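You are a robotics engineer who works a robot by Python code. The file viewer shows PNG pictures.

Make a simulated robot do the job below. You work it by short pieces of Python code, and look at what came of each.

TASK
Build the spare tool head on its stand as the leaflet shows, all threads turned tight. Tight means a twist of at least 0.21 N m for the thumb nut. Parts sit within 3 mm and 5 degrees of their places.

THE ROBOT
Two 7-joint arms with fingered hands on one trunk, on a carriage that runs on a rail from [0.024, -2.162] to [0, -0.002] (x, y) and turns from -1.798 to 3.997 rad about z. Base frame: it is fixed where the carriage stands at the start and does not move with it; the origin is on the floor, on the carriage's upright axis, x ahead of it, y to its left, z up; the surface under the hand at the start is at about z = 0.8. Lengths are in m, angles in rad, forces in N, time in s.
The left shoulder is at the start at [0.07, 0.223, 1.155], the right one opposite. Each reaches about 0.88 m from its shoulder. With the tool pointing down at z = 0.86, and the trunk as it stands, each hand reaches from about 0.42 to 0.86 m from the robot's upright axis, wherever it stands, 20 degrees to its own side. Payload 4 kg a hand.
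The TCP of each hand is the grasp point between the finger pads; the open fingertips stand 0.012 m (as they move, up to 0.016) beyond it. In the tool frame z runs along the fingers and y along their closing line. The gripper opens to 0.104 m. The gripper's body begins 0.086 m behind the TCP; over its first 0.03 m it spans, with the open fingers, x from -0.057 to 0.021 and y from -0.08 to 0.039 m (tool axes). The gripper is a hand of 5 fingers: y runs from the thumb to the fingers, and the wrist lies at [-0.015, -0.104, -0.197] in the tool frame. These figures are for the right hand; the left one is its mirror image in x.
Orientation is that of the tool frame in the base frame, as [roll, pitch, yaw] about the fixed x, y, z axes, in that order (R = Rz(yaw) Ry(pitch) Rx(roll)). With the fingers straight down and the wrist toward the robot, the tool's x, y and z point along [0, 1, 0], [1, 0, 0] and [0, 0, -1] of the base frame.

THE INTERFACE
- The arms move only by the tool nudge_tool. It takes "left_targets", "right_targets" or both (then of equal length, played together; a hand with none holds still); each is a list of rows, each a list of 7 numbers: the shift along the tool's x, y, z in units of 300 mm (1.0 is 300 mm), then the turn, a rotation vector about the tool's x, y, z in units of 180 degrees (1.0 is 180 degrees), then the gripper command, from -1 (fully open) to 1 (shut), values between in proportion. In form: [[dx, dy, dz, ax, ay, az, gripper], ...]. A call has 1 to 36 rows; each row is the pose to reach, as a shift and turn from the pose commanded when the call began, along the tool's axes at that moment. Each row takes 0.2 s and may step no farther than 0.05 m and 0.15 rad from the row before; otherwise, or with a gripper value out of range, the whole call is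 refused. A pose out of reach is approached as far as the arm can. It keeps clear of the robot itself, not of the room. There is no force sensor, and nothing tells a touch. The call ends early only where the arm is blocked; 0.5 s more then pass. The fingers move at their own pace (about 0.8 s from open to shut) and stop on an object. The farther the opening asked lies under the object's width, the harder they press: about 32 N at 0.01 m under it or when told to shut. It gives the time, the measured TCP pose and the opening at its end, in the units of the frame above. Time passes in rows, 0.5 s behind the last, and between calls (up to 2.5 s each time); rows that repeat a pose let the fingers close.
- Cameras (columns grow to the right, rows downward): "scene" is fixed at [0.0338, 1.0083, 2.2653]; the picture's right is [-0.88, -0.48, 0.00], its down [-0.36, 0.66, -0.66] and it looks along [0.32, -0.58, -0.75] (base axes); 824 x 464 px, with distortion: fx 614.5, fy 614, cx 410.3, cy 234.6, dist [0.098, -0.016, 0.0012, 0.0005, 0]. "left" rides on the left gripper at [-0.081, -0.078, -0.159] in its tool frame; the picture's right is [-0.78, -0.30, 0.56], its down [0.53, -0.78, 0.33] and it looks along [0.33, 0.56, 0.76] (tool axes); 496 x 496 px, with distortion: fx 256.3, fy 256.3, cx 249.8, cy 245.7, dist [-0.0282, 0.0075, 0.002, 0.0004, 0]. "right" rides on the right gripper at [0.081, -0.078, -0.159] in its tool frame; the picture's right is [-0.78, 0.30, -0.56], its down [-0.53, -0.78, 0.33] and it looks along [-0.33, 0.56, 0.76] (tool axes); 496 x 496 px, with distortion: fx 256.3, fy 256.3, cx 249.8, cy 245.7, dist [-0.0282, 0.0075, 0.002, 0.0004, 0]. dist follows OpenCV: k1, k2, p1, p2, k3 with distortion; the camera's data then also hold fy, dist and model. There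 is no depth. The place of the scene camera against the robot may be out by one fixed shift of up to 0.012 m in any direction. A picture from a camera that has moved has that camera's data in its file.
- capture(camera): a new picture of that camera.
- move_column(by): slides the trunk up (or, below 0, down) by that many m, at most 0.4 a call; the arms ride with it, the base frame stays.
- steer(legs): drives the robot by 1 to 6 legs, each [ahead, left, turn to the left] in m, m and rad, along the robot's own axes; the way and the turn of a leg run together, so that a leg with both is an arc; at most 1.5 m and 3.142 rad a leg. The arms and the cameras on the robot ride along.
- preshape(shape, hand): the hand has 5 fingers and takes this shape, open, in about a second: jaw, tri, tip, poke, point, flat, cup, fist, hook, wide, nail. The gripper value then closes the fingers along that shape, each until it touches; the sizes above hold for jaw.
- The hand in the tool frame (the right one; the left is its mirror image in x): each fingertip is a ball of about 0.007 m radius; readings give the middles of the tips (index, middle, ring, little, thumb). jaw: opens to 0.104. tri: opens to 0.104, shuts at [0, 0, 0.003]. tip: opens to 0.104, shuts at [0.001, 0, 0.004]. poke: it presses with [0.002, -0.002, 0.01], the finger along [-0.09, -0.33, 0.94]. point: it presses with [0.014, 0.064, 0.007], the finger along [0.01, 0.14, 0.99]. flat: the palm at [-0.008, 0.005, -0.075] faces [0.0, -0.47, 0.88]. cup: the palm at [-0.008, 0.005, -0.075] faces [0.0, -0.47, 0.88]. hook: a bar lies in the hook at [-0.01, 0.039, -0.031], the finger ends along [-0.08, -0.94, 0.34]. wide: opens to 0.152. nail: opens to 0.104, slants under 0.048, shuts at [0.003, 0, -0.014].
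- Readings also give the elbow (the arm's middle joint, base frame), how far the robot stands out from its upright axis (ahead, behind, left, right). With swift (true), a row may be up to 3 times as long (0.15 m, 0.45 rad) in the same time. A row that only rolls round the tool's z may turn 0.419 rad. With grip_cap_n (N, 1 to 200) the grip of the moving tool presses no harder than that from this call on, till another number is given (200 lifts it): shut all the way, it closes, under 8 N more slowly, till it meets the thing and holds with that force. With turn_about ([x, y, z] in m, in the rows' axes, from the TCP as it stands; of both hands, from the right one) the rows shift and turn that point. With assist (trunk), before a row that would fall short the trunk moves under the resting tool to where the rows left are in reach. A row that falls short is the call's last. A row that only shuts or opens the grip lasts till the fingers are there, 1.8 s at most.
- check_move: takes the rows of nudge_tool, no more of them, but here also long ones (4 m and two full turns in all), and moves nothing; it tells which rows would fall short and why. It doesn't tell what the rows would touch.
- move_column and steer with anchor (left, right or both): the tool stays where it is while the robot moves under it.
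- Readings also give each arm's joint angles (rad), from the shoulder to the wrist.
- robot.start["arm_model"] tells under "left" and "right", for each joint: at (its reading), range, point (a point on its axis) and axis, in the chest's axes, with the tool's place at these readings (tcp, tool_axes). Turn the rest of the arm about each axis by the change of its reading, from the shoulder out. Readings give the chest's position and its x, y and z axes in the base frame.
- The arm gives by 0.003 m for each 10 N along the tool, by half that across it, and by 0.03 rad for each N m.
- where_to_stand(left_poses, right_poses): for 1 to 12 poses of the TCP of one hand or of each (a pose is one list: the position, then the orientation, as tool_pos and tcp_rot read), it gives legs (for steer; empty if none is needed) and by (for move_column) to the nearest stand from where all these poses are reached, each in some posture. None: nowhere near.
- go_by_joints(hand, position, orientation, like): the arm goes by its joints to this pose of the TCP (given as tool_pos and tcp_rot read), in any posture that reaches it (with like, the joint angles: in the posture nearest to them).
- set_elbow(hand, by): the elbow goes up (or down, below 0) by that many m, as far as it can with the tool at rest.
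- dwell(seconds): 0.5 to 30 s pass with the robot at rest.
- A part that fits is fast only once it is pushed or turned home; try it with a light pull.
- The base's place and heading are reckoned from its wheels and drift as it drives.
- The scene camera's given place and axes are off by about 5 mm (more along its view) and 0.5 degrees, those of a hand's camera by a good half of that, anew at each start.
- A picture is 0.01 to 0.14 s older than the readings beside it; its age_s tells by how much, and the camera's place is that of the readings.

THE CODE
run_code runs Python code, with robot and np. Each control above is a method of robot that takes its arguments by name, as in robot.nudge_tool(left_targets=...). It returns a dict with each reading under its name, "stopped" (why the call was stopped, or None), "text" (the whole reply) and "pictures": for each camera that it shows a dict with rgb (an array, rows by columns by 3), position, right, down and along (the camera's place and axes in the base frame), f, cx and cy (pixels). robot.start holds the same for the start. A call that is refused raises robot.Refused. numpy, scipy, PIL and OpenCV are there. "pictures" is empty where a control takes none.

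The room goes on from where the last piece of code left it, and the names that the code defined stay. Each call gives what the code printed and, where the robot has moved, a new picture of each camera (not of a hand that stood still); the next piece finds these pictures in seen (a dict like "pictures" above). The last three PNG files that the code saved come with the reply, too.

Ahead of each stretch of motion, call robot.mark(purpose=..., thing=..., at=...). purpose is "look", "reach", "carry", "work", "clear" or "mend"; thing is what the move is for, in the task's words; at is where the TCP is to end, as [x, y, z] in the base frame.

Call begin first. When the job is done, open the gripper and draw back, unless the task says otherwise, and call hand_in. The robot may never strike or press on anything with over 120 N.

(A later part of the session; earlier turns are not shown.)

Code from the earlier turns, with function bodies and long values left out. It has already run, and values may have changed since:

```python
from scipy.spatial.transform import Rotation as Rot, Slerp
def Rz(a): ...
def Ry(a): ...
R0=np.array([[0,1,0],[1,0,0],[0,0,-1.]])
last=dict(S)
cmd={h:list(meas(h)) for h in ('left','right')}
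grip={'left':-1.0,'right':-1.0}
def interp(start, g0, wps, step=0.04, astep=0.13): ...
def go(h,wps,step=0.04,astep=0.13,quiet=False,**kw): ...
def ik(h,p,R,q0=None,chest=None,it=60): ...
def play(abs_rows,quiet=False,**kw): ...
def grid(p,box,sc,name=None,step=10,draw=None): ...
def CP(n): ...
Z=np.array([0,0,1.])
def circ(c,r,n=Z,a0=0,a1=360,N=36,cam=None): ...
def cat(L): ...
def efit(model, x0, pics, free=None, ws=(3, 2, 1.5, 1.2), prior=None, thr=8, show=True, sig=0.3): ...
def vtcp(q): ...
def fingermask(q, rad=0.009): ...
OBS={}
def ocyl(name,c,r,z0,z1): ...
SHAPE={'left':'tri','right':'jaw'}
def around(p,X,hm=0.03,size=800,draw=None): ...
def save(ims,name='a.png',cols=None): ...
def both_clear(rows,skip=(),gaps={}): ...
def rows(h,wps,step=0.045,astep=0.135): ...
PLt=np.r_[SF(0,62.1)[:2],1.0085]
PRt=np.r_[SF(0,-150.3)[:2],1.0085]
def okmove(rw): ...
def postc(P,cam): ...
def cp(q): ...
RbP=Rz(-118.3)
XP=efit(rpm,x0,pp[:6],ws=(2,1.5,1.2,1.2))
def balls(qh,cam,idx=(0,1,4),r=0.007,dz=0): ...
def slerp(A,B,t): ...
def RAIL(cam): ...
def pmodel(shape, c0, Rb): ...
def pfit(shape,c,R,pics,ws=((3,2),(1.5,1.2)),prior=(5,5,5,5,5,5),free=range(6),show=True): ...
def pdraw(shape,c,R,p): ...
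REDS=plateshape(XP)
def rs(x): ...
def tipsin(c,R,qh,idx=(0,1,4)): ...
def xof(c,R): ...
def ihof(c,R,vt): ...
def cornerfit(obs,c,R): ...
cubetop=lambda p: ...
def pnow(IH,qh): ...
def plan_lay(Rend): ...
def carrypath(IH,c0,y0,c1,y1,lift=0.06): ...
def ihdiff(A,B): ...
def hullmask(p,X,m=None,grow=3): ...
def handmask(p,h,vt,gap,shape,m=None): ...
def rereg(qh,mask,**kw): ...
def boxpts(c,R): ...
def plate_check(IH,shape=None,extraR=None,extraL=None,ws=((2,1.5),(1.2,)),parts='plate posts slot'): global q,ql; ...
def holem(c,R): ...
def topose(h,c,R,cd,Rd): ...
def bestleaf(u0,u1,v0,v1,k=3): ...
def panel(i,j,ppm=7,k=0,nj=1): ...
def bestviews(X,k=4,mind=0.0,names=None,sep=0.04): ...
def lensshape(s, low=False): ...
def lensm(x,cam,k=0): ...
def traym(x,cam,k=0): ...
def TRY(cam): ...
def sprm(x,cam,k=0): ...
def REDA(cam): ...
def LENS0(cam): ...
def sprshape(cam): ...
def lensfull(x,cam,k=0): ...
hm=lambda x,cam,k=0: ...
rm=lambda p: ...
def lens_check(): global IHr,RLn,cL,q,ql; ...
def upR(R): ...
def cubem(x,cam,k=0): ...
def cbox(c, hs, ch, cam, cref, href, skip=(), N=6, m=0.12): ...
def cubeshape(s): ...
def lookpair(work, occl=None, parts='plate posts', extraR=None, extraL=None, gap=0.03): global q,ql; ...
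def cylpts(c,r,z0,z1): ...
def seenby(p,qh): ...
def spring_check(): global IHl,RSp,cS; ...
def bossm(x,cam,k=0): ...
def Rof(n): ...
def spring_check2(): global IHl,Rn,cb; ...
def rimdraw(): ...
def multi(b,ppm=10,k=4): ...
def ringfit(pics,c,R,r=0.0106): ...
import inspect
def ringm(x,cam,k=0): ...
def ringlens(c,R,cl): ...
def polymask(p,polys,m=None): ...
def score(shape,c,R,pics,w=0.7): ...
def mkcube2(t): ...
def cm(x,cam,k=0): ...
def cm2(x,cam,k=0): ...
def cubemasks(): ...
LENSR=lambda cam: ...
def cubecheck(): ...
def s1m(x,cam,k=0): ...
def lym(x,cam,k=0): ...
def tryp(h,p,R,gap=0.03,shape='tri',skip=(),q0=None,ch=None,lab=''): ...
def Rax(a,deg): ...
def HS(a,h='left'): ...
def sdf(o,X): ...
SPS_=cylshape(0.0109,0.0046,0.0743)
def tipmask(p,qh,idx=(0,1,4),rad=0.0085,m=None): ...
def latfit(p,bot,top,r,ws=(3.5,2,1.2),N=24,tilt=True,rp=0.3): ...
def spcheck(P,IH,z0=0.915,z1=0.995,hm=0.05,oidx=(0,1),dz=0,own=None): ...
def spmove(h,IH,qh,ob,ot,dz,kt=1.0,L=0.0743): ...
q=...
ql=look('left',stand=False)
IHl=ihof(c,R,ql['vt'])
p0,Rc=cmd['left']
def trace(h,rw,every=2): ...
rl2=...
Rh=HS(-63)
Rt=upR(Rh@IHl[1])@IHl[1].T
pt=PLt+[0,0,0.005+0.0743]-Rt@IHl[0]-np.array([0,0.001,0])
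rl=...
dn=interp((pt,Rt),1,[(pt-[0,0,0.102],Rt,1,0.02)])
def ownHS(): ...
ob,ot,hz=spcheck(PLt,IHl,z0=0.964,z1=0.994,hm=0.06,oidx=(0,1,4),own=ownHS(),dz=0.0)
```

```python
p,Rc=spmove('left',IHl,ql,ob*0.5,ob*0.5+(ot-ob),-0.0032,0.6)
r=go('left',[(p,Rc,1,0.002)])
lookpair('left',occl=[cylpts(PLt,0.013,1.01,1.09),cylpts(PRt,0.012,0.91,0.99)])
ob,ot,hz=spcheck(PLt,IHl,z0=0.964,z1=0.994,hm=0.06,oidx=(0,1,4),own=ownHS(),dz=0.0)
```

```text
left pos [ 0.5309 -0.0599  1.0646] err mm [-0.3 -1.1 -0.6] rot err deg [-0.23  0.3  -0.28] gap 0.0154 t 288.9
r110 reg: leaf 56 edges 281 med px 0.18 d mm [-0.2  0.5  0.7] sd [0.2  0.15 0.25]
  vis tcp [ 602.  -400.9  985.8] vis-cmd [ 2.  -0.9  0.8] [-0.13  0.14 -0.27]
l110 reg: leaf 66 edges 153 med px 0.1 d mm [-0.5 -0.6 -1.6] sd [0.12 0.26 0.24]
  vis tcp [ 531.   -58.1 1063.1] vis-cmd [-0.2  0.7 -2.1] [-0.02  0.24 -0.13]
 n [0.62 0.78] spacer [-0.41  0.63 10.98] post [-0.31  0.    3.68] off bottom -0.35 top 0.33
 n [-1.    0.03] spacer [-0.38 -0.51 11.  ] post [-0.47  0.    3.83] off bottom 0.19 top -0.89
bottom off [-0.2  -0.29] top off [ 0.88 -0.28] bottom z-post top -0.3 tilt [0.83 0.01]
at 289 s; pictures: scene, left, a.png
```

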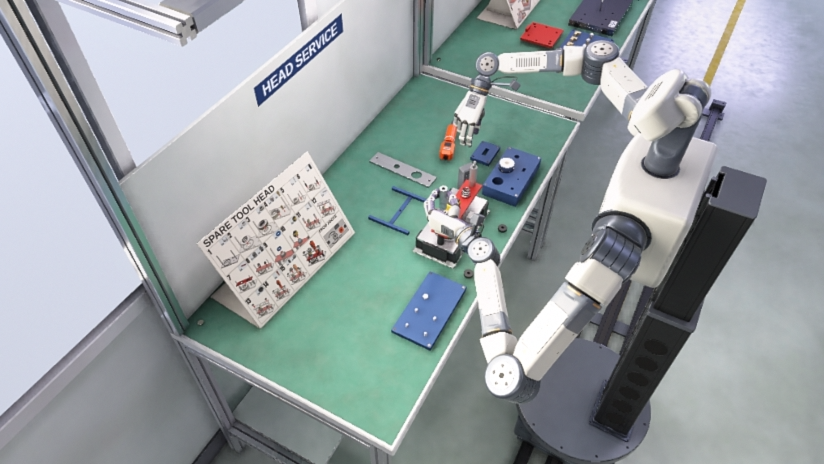

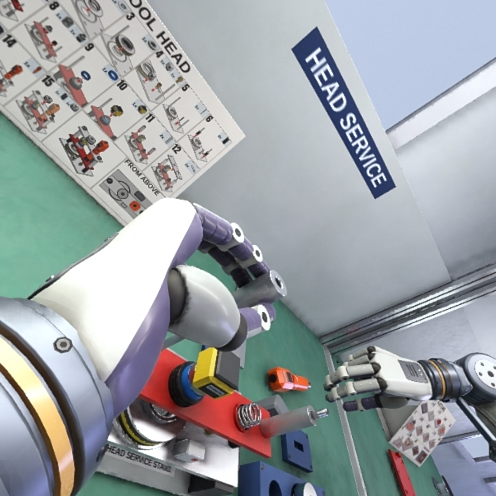

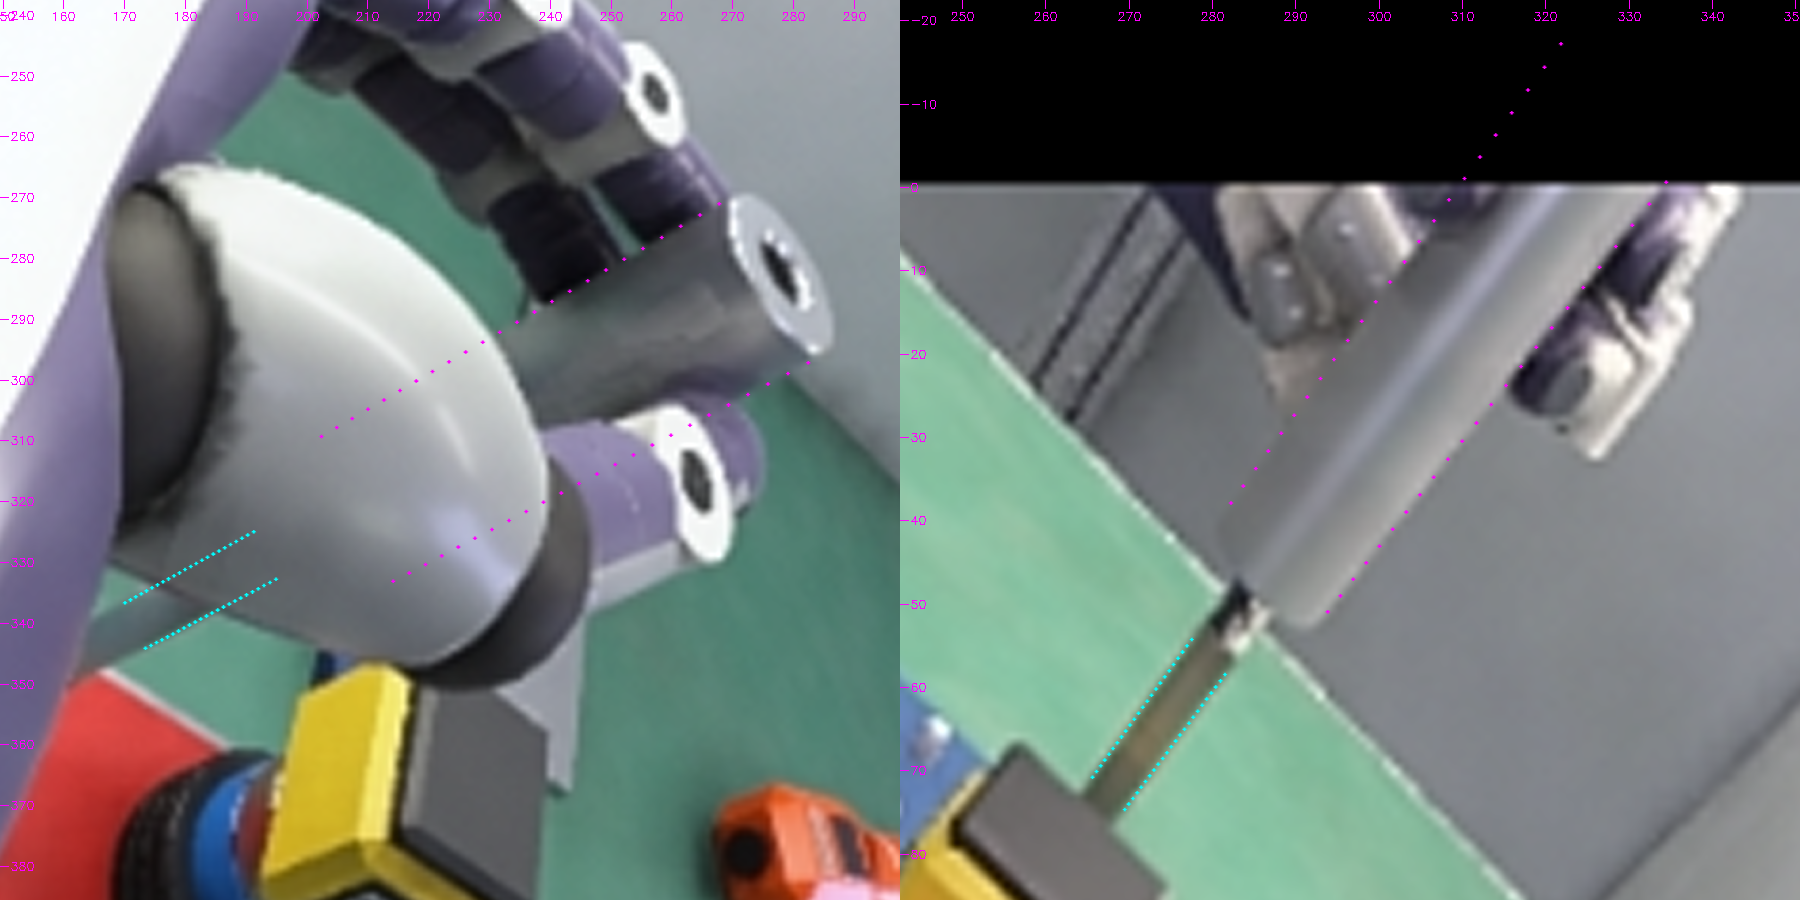

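```python
p,Rc=spmove('left',IHl,ql,ob*0.7,ob*0.7+(ot-ob),0,0.5)
r=go('left',[(p-[0,0,0.008],Rc,1,0.002)])
lookpair('left',occl=[cylpts(PLt,0.013,1.0,1.08),cylpts(PRt,0.012,0.91,0.99)])
ob,ot,hz=spcheck(PLt,IHl,z0=0.955,z1=0.992,hm=0.06,oidx=(0,1,4),own=ownHS(),dz=0.0);print(last['left_joint angles'])
```

```text
left pos [ 0.5306 -0.0591  1.0551] err mm [-0.3 -0.5 -2.1] rot err deg [ 0.13  0.17 -0.28] gap 0.0154 t 290.2
r111 reg: leaf 56 edges 280 med px 0.18 d mm [-0.4  0.4  0.7] sd [0.2  0.15 0.25]
  vis tcp [ 601.9 -400.9  985.6] vis-cmd [ 1.9 -0.9  0.6] [-0.15  0.15 -0.28]
l111 reg: leaf 66 edges 172 med px 0.12 d mm [-0.8  0.3 -0.7] sd [0.12 0.25 0.23]
  vis tcp [ 530.6  -57.5 1054.7] vis-cmd [-0.4  1.1 -2.5] [ 0.24  0.16 -0.14]
 n [0.62 0.79] spacer [-0.4   0.67 10.91] post [-0.23  0.    3.78] off bottom 0.24 top 0.30
 n [-1.    0.03] spacer [-0.4  -0.28 10.97] post [-0.42  0.    3.84] off bottom 0.07 top -0.14
bottom off [-0.06  0.36] top off [0.15 0.26] bottom z-post top -8.7 tilt [ 0.16 -0.07]
[0.244, 0.798, -0.639, 2.232, -0.251, -0.522, 2.604]
at 290 s; pictures: scene, left, a.png
```

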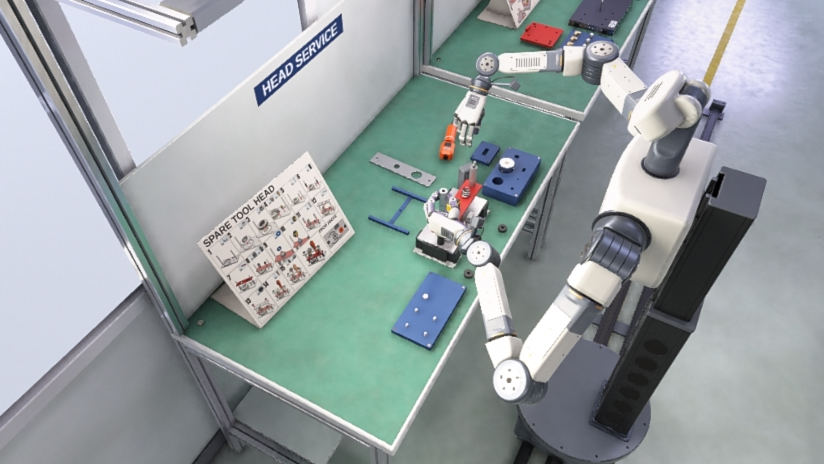

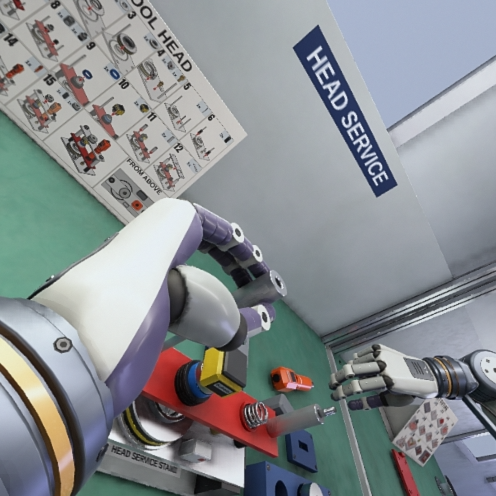

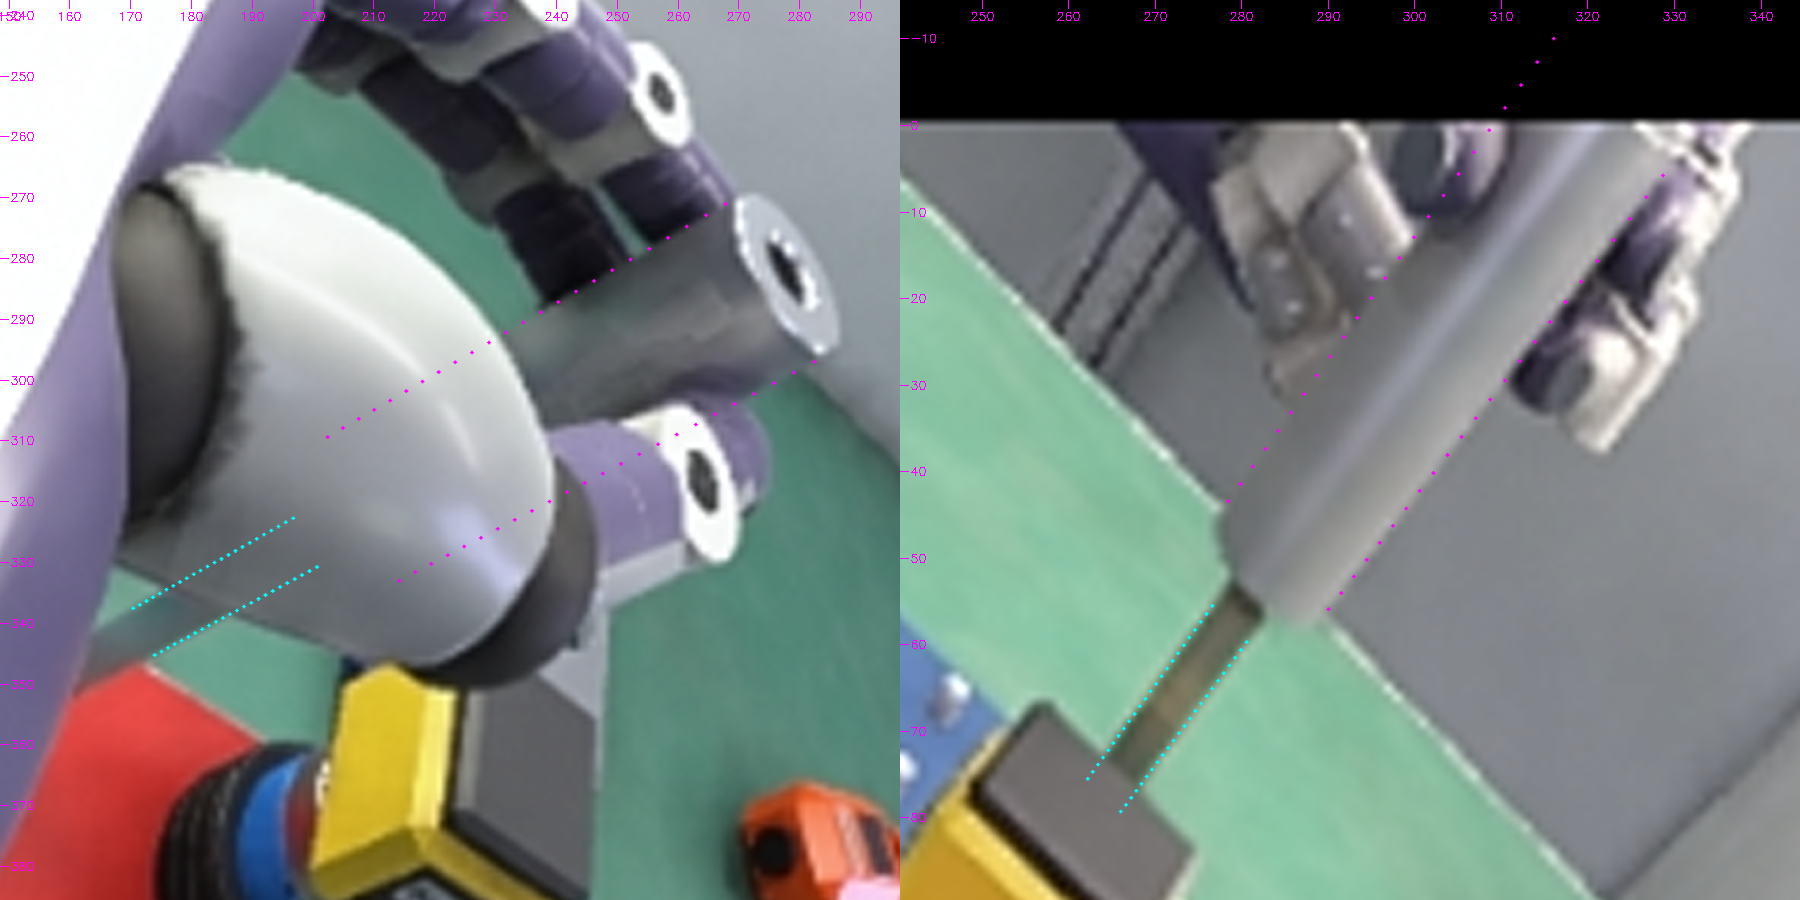

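```python
p,Rc=cmd['left']
rl=rows('left',[(p-[0,0,0.008],Rc,1,0.004),(p-[0,0,0.078],Rc,1,0.01),(p-[0,0,0.0865],Rc,1,0.004)])
okmove({'left':rl})
r=play({'left':rl});print(last['left_joint angles'],last['left_elbow'])
lookpair('left',occl=[cylpts(PLt,0.013,0.91,0.99),cylpts(PRt,0.012,0.91,0.99)])
c,R=pnow(IHl,ql);print(c,c[2]-0.0743)
save([around(p_,PLt-[0,0,0.04],0.06,900,draw=[pdraw(SPS_,np.r_[PLt[:2],0.988],np.eye(3),p_)]) for p_ in (ql,q)],'a.png')
```

```text
every row is in reach
left pos [ 0.5306 -0.0606  0.9692] err mm [-0.3 -2.  -1.5] rot err deg [ 0.04  0.14 -0.22] gap 0.0151 t 293.0
[0.016, 0.611, -0.511, 2.047, -0.377, -0.265, 2.499] [0.0908, 0.2589, 0.9353]
r112 reg: leaf 56 edges 275 med px 0.21 d mm [0.3 0.3 0.1] sd [0.23 0.16 0.28]
  vis tcp [ 602.3 -400.8  985.1] vis-cmd [ 2.3 -0.8  0.1] [-0.09  0.18 -0.25]
l112 reg: leaf 57 edges 137 med px 0.11 d mm [-0.3  0.3  0.7] sd [0.11 0.35 0.19]
  vis tcp [528.9 -56.5 970.7] vis-cmd [-2.1  2.1  0. ] [ 0.13  0.29 -0.28]
[ 0.5302 -0.0615  0.9901] 0.9157931574025293
at 293 s; pictures: scene, left, a.png
```

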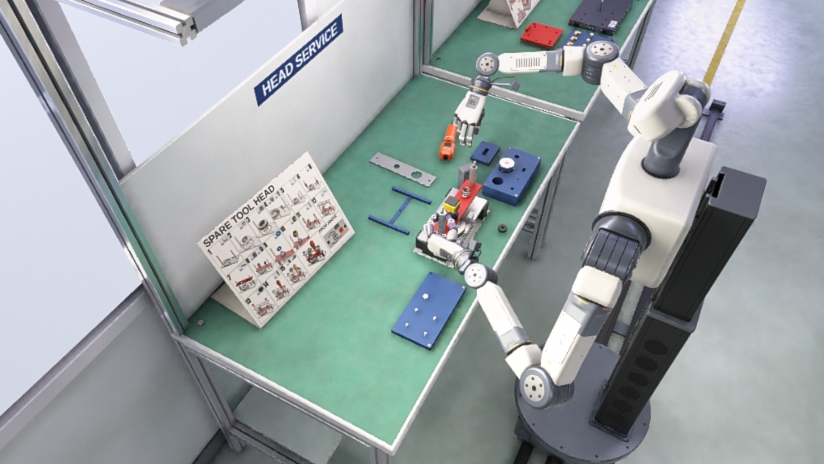

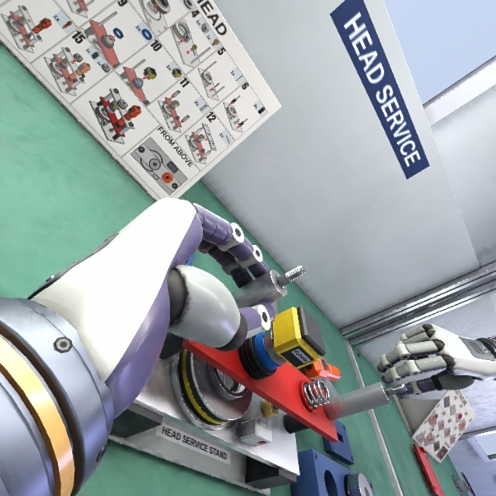

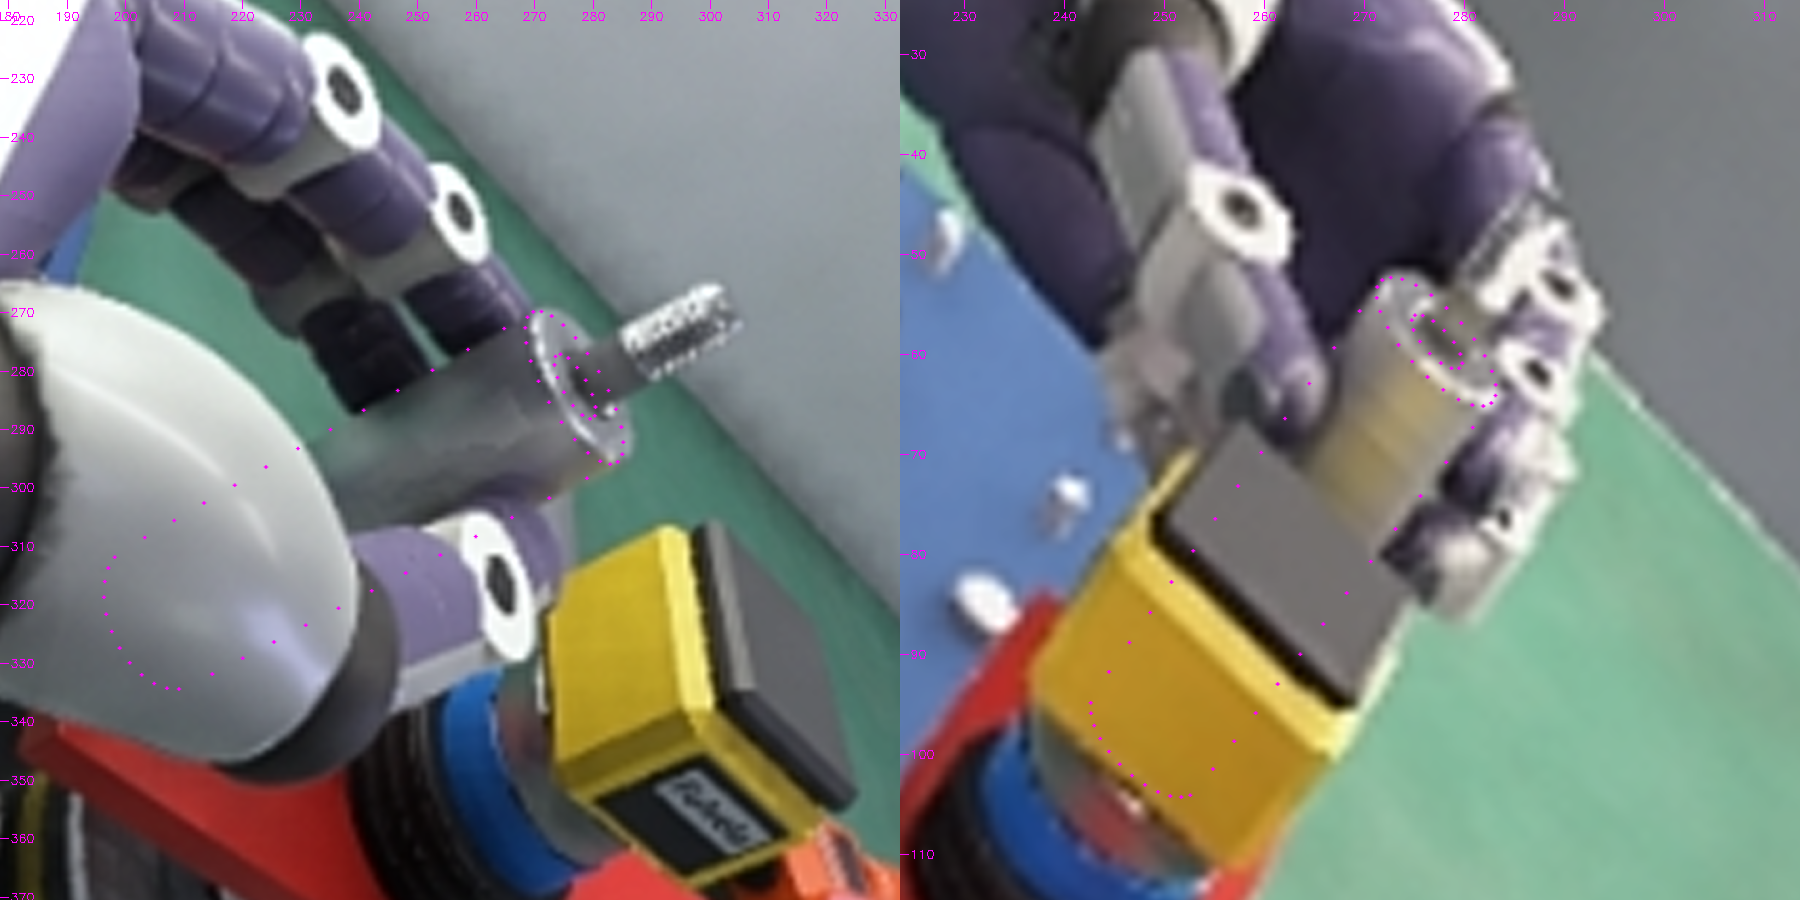

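```python
for n in ['l55','l56','l60','l64','l66']+['r%d'%i for i in range(55,75)]:
    p=CP(n);v,Rv=vtcp(p);t=p['tips']*1e3
    print(n,(v*1e3).round(1),'z',Rv[:,2].round(2),'y',Rv[:,1].round(2),'tips z',(v[2]*1e3+t[[0,1,4]]@Rv[2]).round(1),'gap',round(t[0,1]-t[4,1]-14,1))
save([grid(CP(n),(130,180,380,430),2.6,step=0) for n in ['r58','r59','r60','r61','r62','r63']],'a.png',cols=3)
```

```text
l55 [ 503.2   55.9 1036.1] z [-0.  0. -1.] y [ 0.74 -0.67 -0.  ] tips z [1032.  1031.6 1033. ] gap 40.7
l56 [ 503.4   55.8 1035.6] z [-0.  0. -1.] y [ 0.74 -0.67 -0.  ] tips z [1031.6 1031.2 1032.5] gap 40.7
l60 [ 503.3   55.7 1035.9] z [-0.  0. -1.] y [ 0.74 -0.67 -0.  ] tips z [1031.8 1031.4 1032.8] gap 40.7
l64 [ 504.    55.7 1035.2] z [-0.  0. -1.] y [ 0.74 -0.67 -0.  ] tips z [1031.1 1030.7 1032.1] gap 40.7
l66 [ 503.6   55.8 1035.4] z [-0.  0. -1.] y [ 0.74 -0.67 -0.  ] tips z [1031.4 1031.  1032.4] gap 40.7
r55 [ 578.4 -322.2  951.4] z [-0.09  0.19 -0.98] y [ 0.9   0.43 -0.  ] tips z [947.2 995.2 948.3] gap 61.3
r56 [ 578.1 -324.   951.9] z [-0.09  0.19 -0.98] y [0.9  0.43 0.  ] tips z [947.8 995.7 948.7] gap 61.3
r57 [ 761.6 -184.   846.2] z [-0.05 -0.06 -1.  ] y [ 0.47  0.88 -0.08] tips z [839.  839.1 846.3] gap 65.5
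r58 [ 761.7 -186.3  815.1] z [-0.05 -0.06 -1.  ] y [ 0.47  0.88 -0.08] tips z [808.2 808.  815.1] gap 63.6
r59 [ 762.4 -185.9  814.8] z [-0.04 -0.06 -1.  ] y [ 0.47  0.88 -0.07] tips z [807.5 808.1 814.6] gap 63.8
r60 [ 761.6 -186.2  812.1] z [-0.05 -0.06 -1.  ] y [ 0.47  0.88 -0.08] tips z [809.  811.2 813.9] gap 6.4
r61 [ 719.2 -144.8  829.4] z [-0.06 -0.04 -1.  ] y [ 0.91  0.41 -0.08] tips z [823.8 826.3 829.7] gap 4.9
r62 [ 716.1 -145.   824.9] z [ 0.19 -0.01 -0.98] y [0.88 0.44 0.17] tips z [822.6 825.9 822.2] gap 5.3
r63 [ 687.1 -153.5  818.7] z [-0.01  0.01 -1.  ] y [ 0.96  0.29 -0.  ] tips z [814.5 814.5 815.3] gap 70.8
r64 [ 702.3 -175.7  819.3] z [-0. -0. -1.] y [ 0.97  0.26 -0.  ] tips z [815.8 816.4 816.2] gap 62.2
r65 [ 702.5 -176.   818. ] z [ 0. -0. -1.] y [ 0.97  0.26 -0.  ] tips z [813.4 814.7 815.4] gap 48.5
r66 [ 701.1 -179.1  834.5] z [ 0.  0. -1.] y [0.97 0.25 0.01] tips z [830.  830.5 831.3] gap 50.2
r67 [ 535.5 -172.3 1031.5] z [ 0.    0.02 -1.  ] y [-1.   -0.01 -0.01] tips z [1026.6 1027.5 1028.7] gap 50.2
r68 [ 533.7 -175.1 1019.2] z [-0.    0.03 -1.  ] y [-1.   -0.01  0.  ] tips z [1014.4 1015.4 1016.2] gap 50.2
r69 [ 532.6 -173.3 1006.7] z [-0.    0.03 -1.  ] y [-1.   -0.01  0.  ] tips z [1001.7 1002.9 1003.7] gap 48.5
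r70 [ 532.3 -174.8  982.6] z [-0.    0.03 -1.  ] y [-1.   -0.01 -0.  ] tips z [977.5 979.1 979.6] gap 48.5
r71 [ 532.6 -173.9  930.8] z [-0.    0.03 -1.  ] y [-1.   -0.01  0.  ] tips z [925.8 927.3 927.8] gap 48.5
r72 [ 533.7 -173.9  914.1] z [ 0.    0.03 -1.  ] y [-1.   -0.01 -0.  ] tips z [909.  910.6 911.1] gap 48.5
r73 [ 493.1 -400.4  893.2] z [-0.  0. -1.] y [ 0.7   0.71 -0.  ] tips z [888.9 889.  890.4] gap 57.2
r74 [ 496.3 -401.3  855.9] z [ 0.   -0.01 -1.  ] y [ 0.71  0.71 -0.  ] tips z [851.5 851.8 853.2] gap 57.2
at 293 s; pictures: a.png
```

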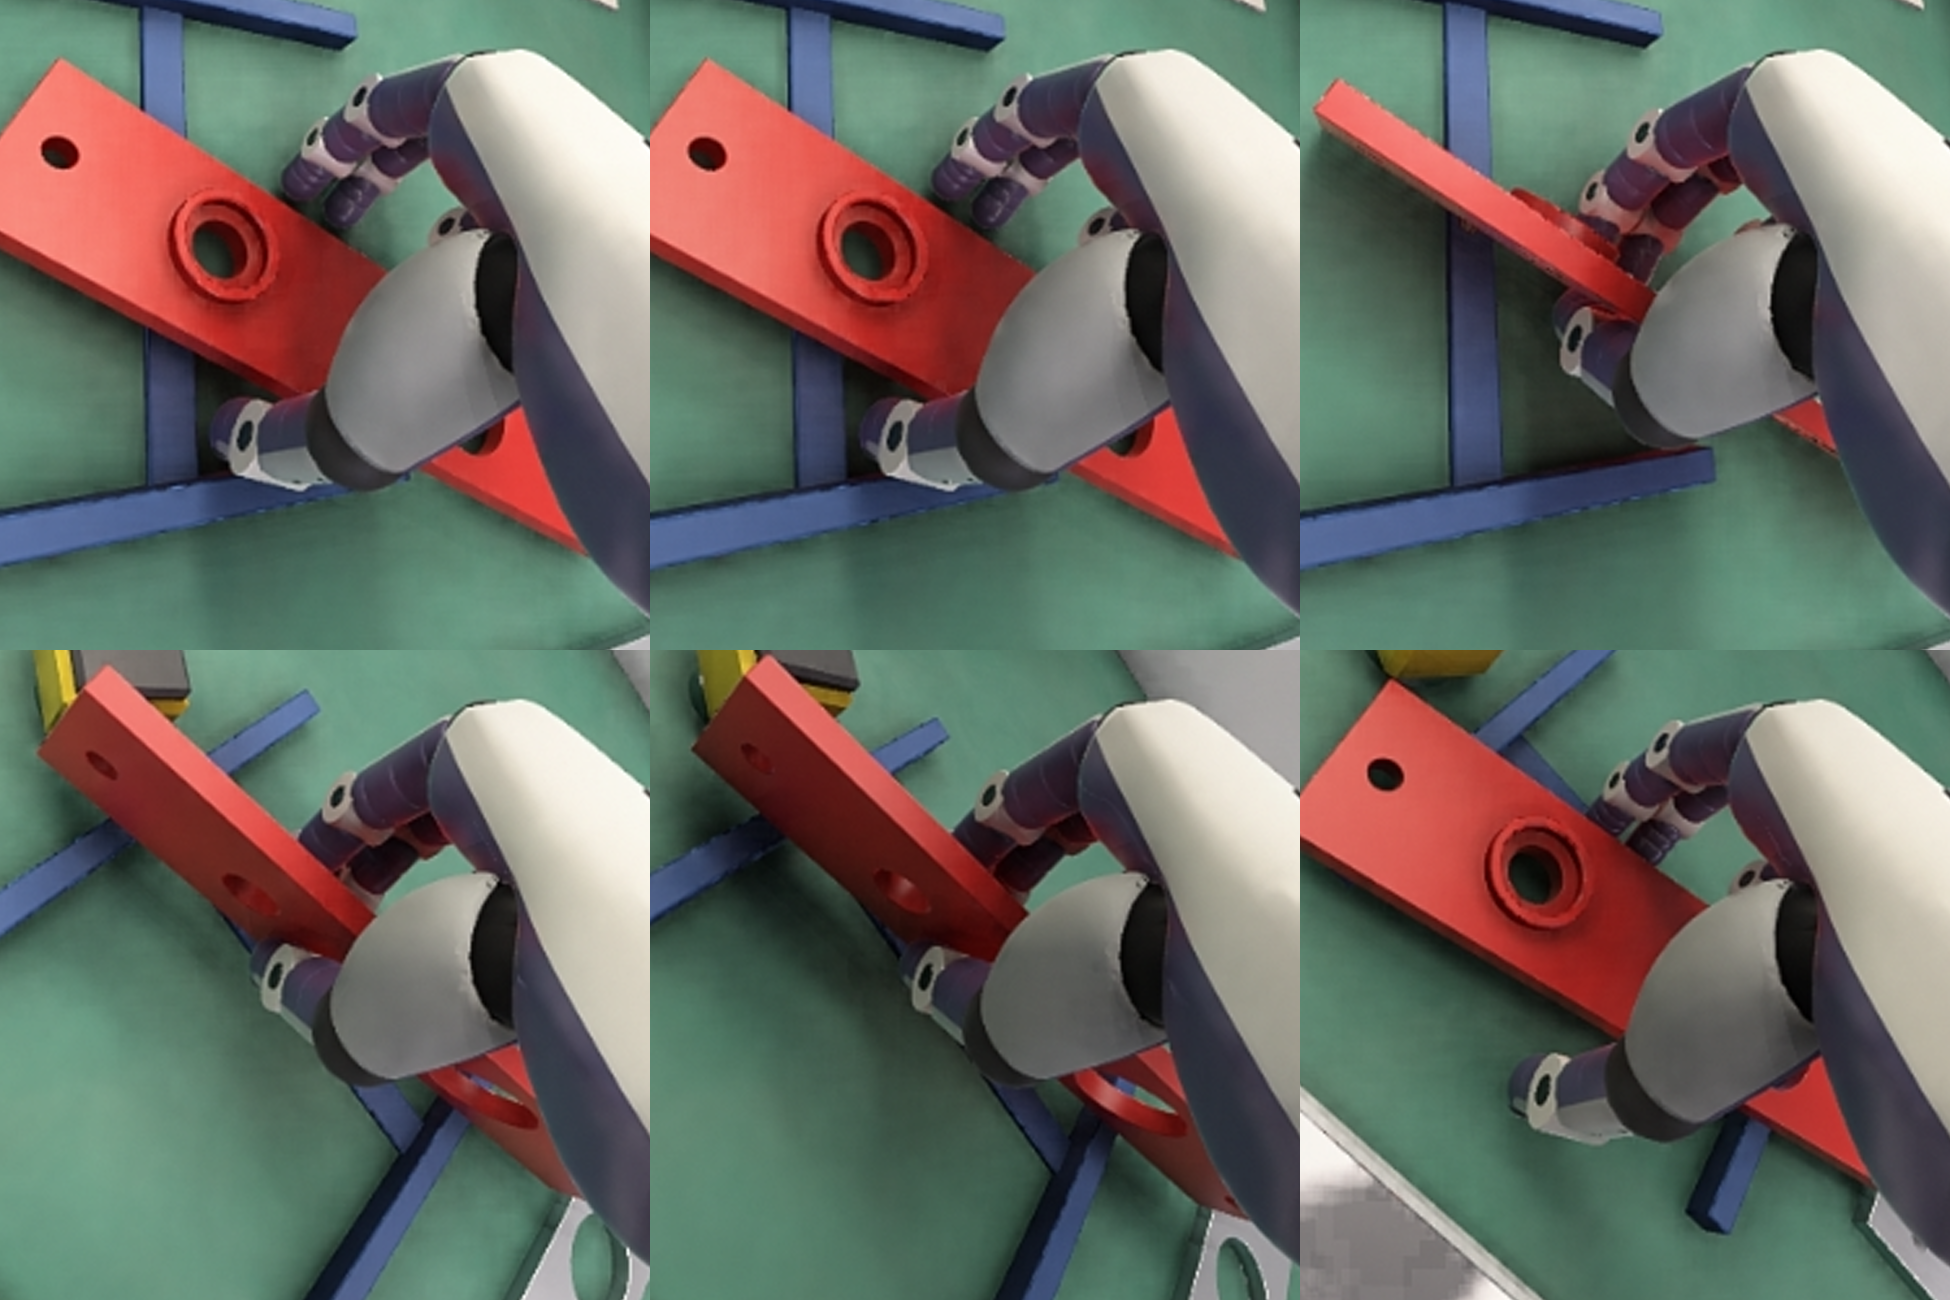

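```python
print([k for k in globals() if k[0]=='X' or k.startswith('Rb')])
p59=CP('r59');p59['vt']=vtcp(p59);print(inspect.getclosurevars(REDS).nonlocals if REDS.__closure__ else '')
for k in ['XR','RbR','XG','RbG']:
    if k in globals(): print(k,globals()[k])
```

```text
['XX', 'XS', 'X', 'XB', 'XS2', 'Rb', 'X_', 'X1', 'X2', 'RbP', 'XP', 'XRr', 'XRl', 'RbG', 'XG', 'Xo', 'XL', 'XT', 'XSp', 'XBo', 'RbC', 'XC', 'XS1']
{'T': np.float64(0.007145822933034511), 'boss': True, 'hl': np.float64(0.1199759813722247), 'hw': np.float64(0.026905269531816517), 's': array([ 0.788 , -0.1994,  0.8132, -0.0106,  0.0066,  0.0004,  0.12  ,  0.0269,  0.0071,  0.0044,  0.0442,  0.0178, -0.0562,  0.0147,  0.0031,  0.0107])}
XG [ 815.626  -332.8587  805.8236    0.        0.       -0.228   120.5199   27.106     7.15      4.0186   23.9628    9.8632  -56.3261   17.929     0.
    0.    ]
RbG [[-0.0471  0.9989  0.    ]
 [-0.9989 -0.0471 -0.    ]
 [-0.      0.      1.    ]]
at 293 s; pictures: none, as the robot has not moved
```

```python
print(XP.round(1),RbP)
cP=XP[:3]/1e3;RP_=Rot.from_rotvec(np.radians(XP[3:6])).as_matrix()@RbP
cP,RP_=pfit(REDS,cP,RP_,[fingermask(cp(p59))],ws=((3,2),(1.2,)),prior=(2,2,1,1,1,1));tipsin(cP,RP_,p59)
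print(np.degrees(Rot.from_matrix(RP_@RbP.T).as_rotvec()))
save([grid(p59,(0,100,496,496),2.5,step=0,draw=[pdraw(REDS,cP,RP_,p59),(balls(p59,p59['position']),(0,255,255))])],'a.png')
```

```text
[ 788.  -199.4  813.2  -10.6    6.6    0.4  120.    26.9    7.1    4.4   44.2   17.8  -56.2   14.7    3.1   10.7] [[-0.4741  0.8805  0.    ]
 [-0.8805 -0.4741 -0.    ]
 [-0.      0.      1.    ]]
fit [ 788.26 -199.14  812.55    0.07   -0.26   -0.06] 
 sd [0.06 0.07 0.15 0.16 0.2  0.05] n [124] med px 0.21
tips in the part frame [[-37.7, -37.5, 2.6], [-36.8, -21.4, 3.1], [39.6, -28.7, -6.2]]
[-10.3101   5.6103   0.0316]
at 293 s; pictures: a.png
```

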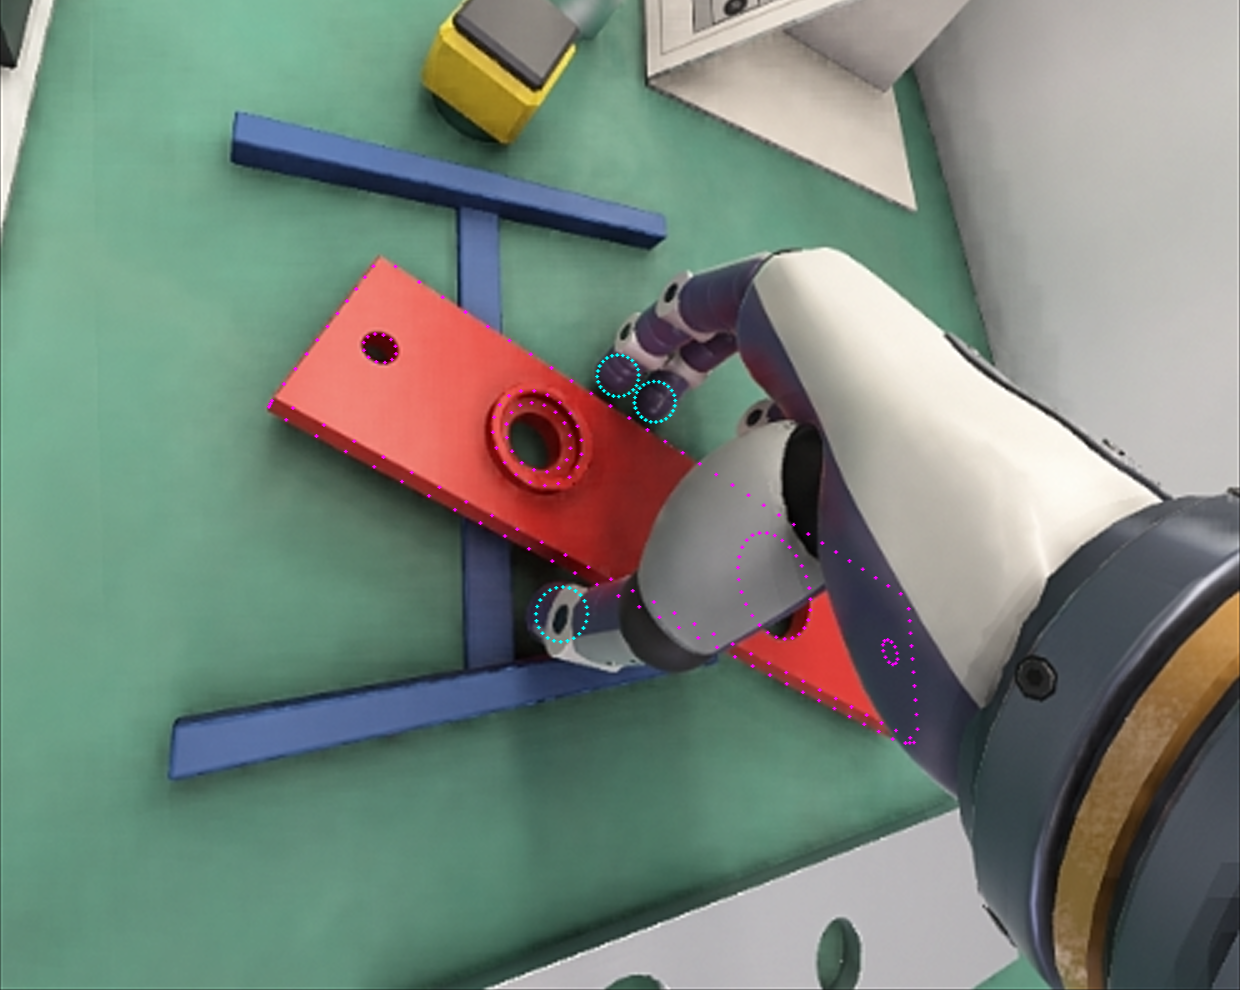

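```python
print(last['time_s'],cmd['left'][0],cmd['right'][0],grip,SHAPE,OBS['stand'],OBS['nut1'],OBS['nut2'],OBS['tray'])
ocyl('silL',PLt,0.011,0.9125,0.9885);ocyl('silR',PRt,0.011,0.9125,0.9885)
N1=np.array([0.4224,-0.0326,0.812]);N2=np.array([0.4069,-0.246,0.812])
vn1=bestviews(N1,5);vn2=bestviews(N2,5)
for ps in(-60,-45,-20,0,20): tryp('left',N1+[0,0,0.0],Rz(ps)@R0,0.04,skip=('nut1','table'),q0=[1.5,0.8,-1.8,1.9,1.5,-0.7,0.3],lab='N1 %d'%ps)
save([around(CP(v),N1,0.025,480) for v in vn1[:4]]+[around(CP(v),N2,0.025,480) for v in vn2[:4]],'a.png',cols=4)
save([panel(2,0,5),panel(1,5,5)],'b.png')
```

```text
293.0 [ 0.5309 -0.0586  0.9707] [ 0.6   -0.4    0.985] {'left': 1.0, 'right': 0.07692307692307687} {'left': 'tri', 'right': 'tri'} ('b', array([ 0.543 , -0.1684]), array([0.067, 0.128]), 0.799, 0.8553, 0.58) ('c', array([ 0.4224, -0.0326]), 0.0145, 0.798, 0.812) ('c', array([ 0.4069, -0.246 ]), 0.0145, 0.798, 0.812) ('b', array([0.4641, 0.1299]), array([0.0596, 0.1145]), 0.798, np.float64(0.8122888208127579), np.float64(0.6045862264782041))
[('r48', np.float64(0.19)), ('l93', np.float64(0.2)), ('l51', np.float64(0.2)), ('l52', np.float64(0.21)), ('l17', np.float64(0.22))]
[('r31', np.float64(0.17)), ('r74', np.float64(0.19)), ('l85', np.float64(0.2)), ('r22', np.float64(0.2)), ('r36', np.float64(0.2))]
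N1 -60 err 0.1 q [1.29, 0.92, -1.94, 2.05, 0.86, -0.53, 0.39] margin 0.46 [(6.2, 'stand', 'little'), (10.9, 'tray', 'thumb'), (23.8, 'red', 'little')]
N1 -45 err 0.0 q [1.21, 0.93, -1.88, 2.12, 0.54, -0.7, 0.85] margin 0.39 [(6.7, 'stand', 'middle'), (16.1, 'tray', 'thumb'), (31.3, 'red', 'little')]
N1 -20 err 0.0 q [1.14, 0.85, -1.84, 2.19, 0.3, -1.07, 1.38] margin 0.32 [(0.7, 'stand', 'middle'), (28.7, 'tray', 'thumb'), (41.2, 'red', 'middle')]
N1 0 err 0.0 q [1.1, 0.75, -1.82, 2.2, 0.28, -1.39, 1.7] margin 0.31 [(0.9, 'stand', 'index'), (27.6, 'tray', 'ring'), (40.9, 'red', 'index')]
N1 20 err 0.0 q [1.07, 0.63, -1.78, 2.15, 0.36, -1.66, 1.99] margin 0.34 [(7.2, 'stand', 'index'), (20.3, 'tray', 'middle'), (42.3, 'red', 'index')]
2 0 ['l2', 'l1', 'l44']
1 5 ['l4', 'l1', 'r57']
at 293 s; pictures: a.png, b.png
```

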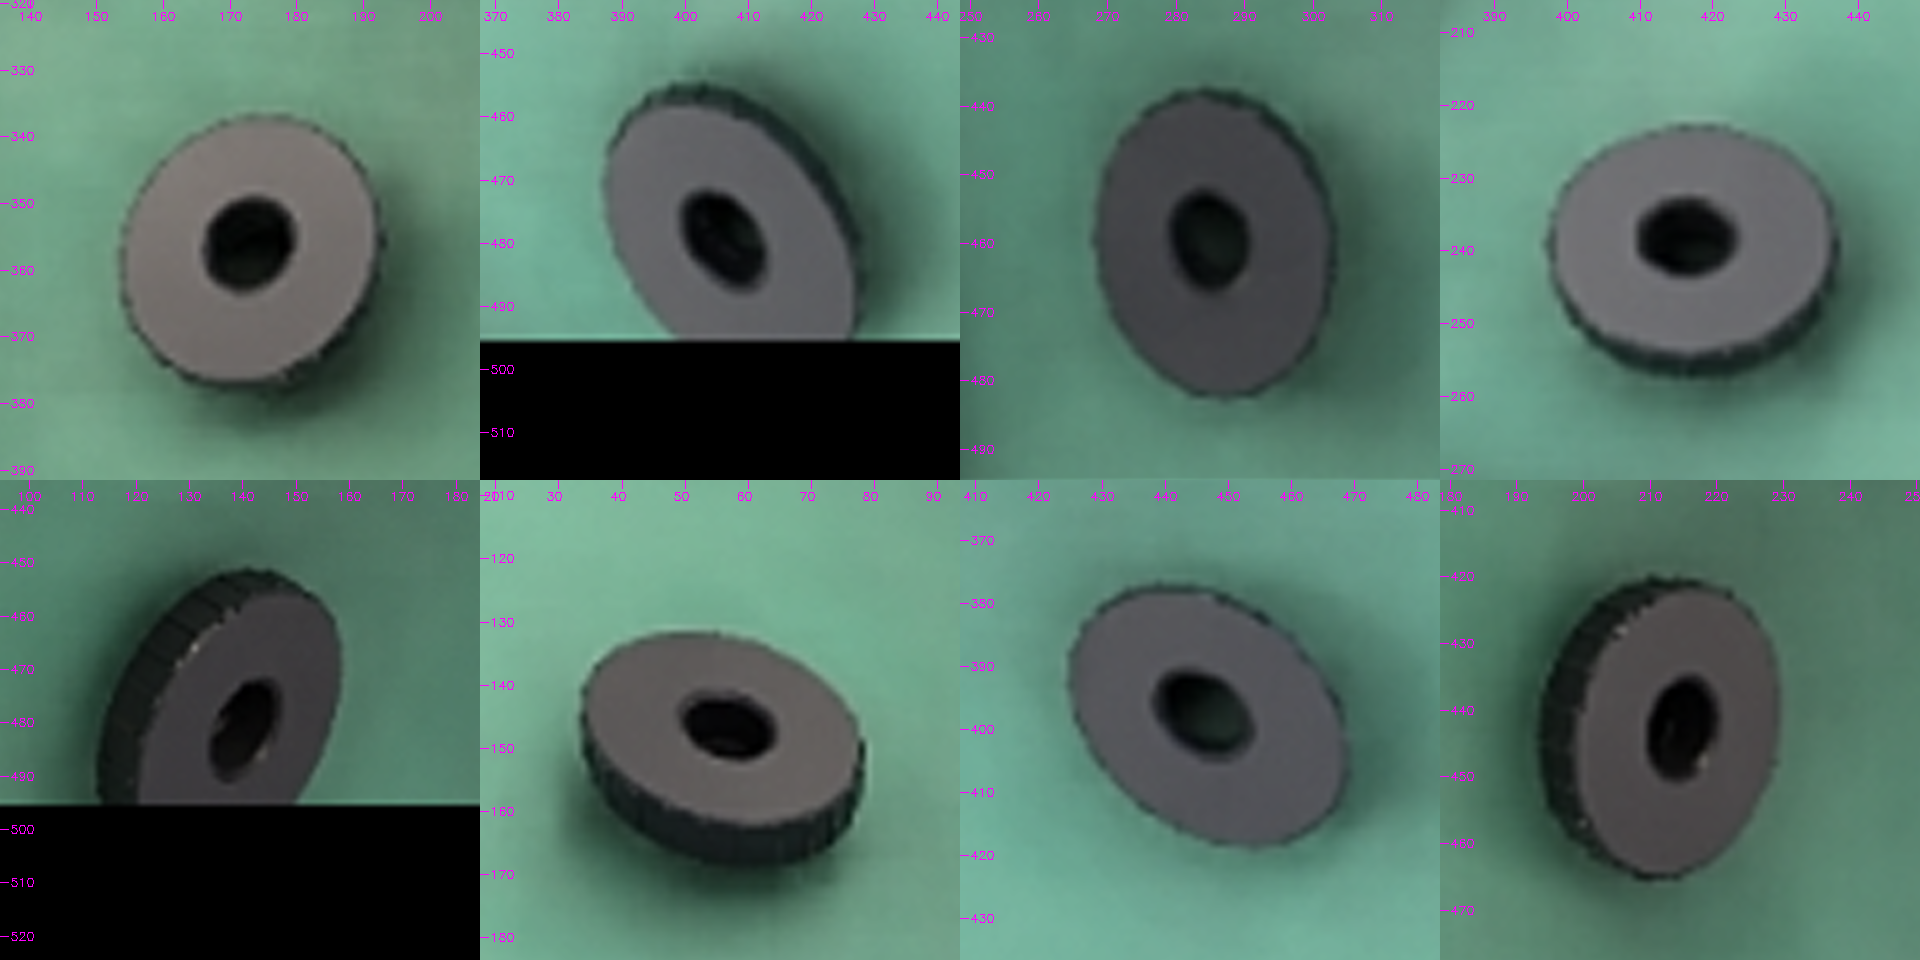

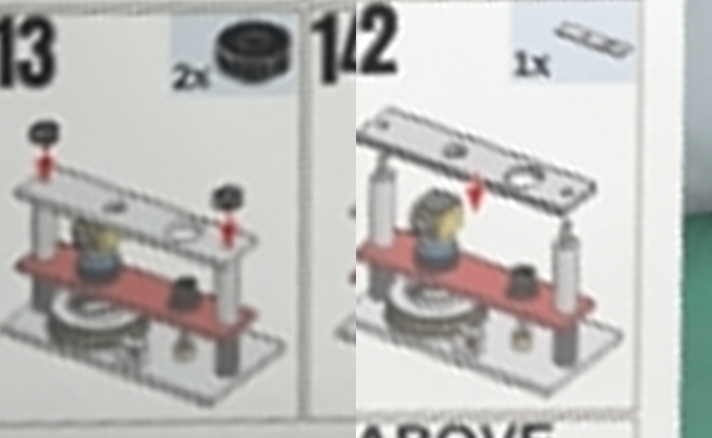

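```python
def nutm(x,cam,k=0):
    c=x[:3]/1e3;b=c-Z*x[5]/1e3
    return [circ(c,x[3]/1e3,Z,N=24),circ(c,x[4]/1e3,Z,N=14),circ(b,x[3]/1e3,Z,a0=-70,a1=70,N=12,cam=cam)]
va=['r48','l51','l17','l98','r103','r101'];vb=['r31','r74','r22','r36','l98','r103']
xn1=efit(nutm,[422.4,-32.6,812,14.2,4.5,9],[CP(v) for v in va],ws=(3,2,1.2))
xn2=efit(nutm,[406.9,-246,812,14.2,4.5,9],[CP(v) for v in vb],ws=(3,2,1.2))
save([around(CP(v),N1,0.025,480,draw=[cat(nutm(xn1,CP(v)['position']))[0]]) for v in va[2:]]+[around(CP(v),N2,0.025,480,draw=[cat(nutm(xn2,CP(v)['position']))[0]]) for v in ['r74','r22','l98','r103']],'a.png',cols=4)
```

```text
fit [422.62 -33.22 812.47  13.9    4.59   9.3 ] 
 sd [0.03 0.04 0.08 0.03 0.04 0.18] n [49, 50, 48, 49, 50, 50] med px 0.18
fit [ 407.22 -246.38  811.83   13.85    4.62    9.32] 
 sd [0.03 0.04 0.06 0.03 0.05 0.14] n [40, 49, 47, 50, 50, 50] med px 0.3
at 293 s; pictures: a.png
```

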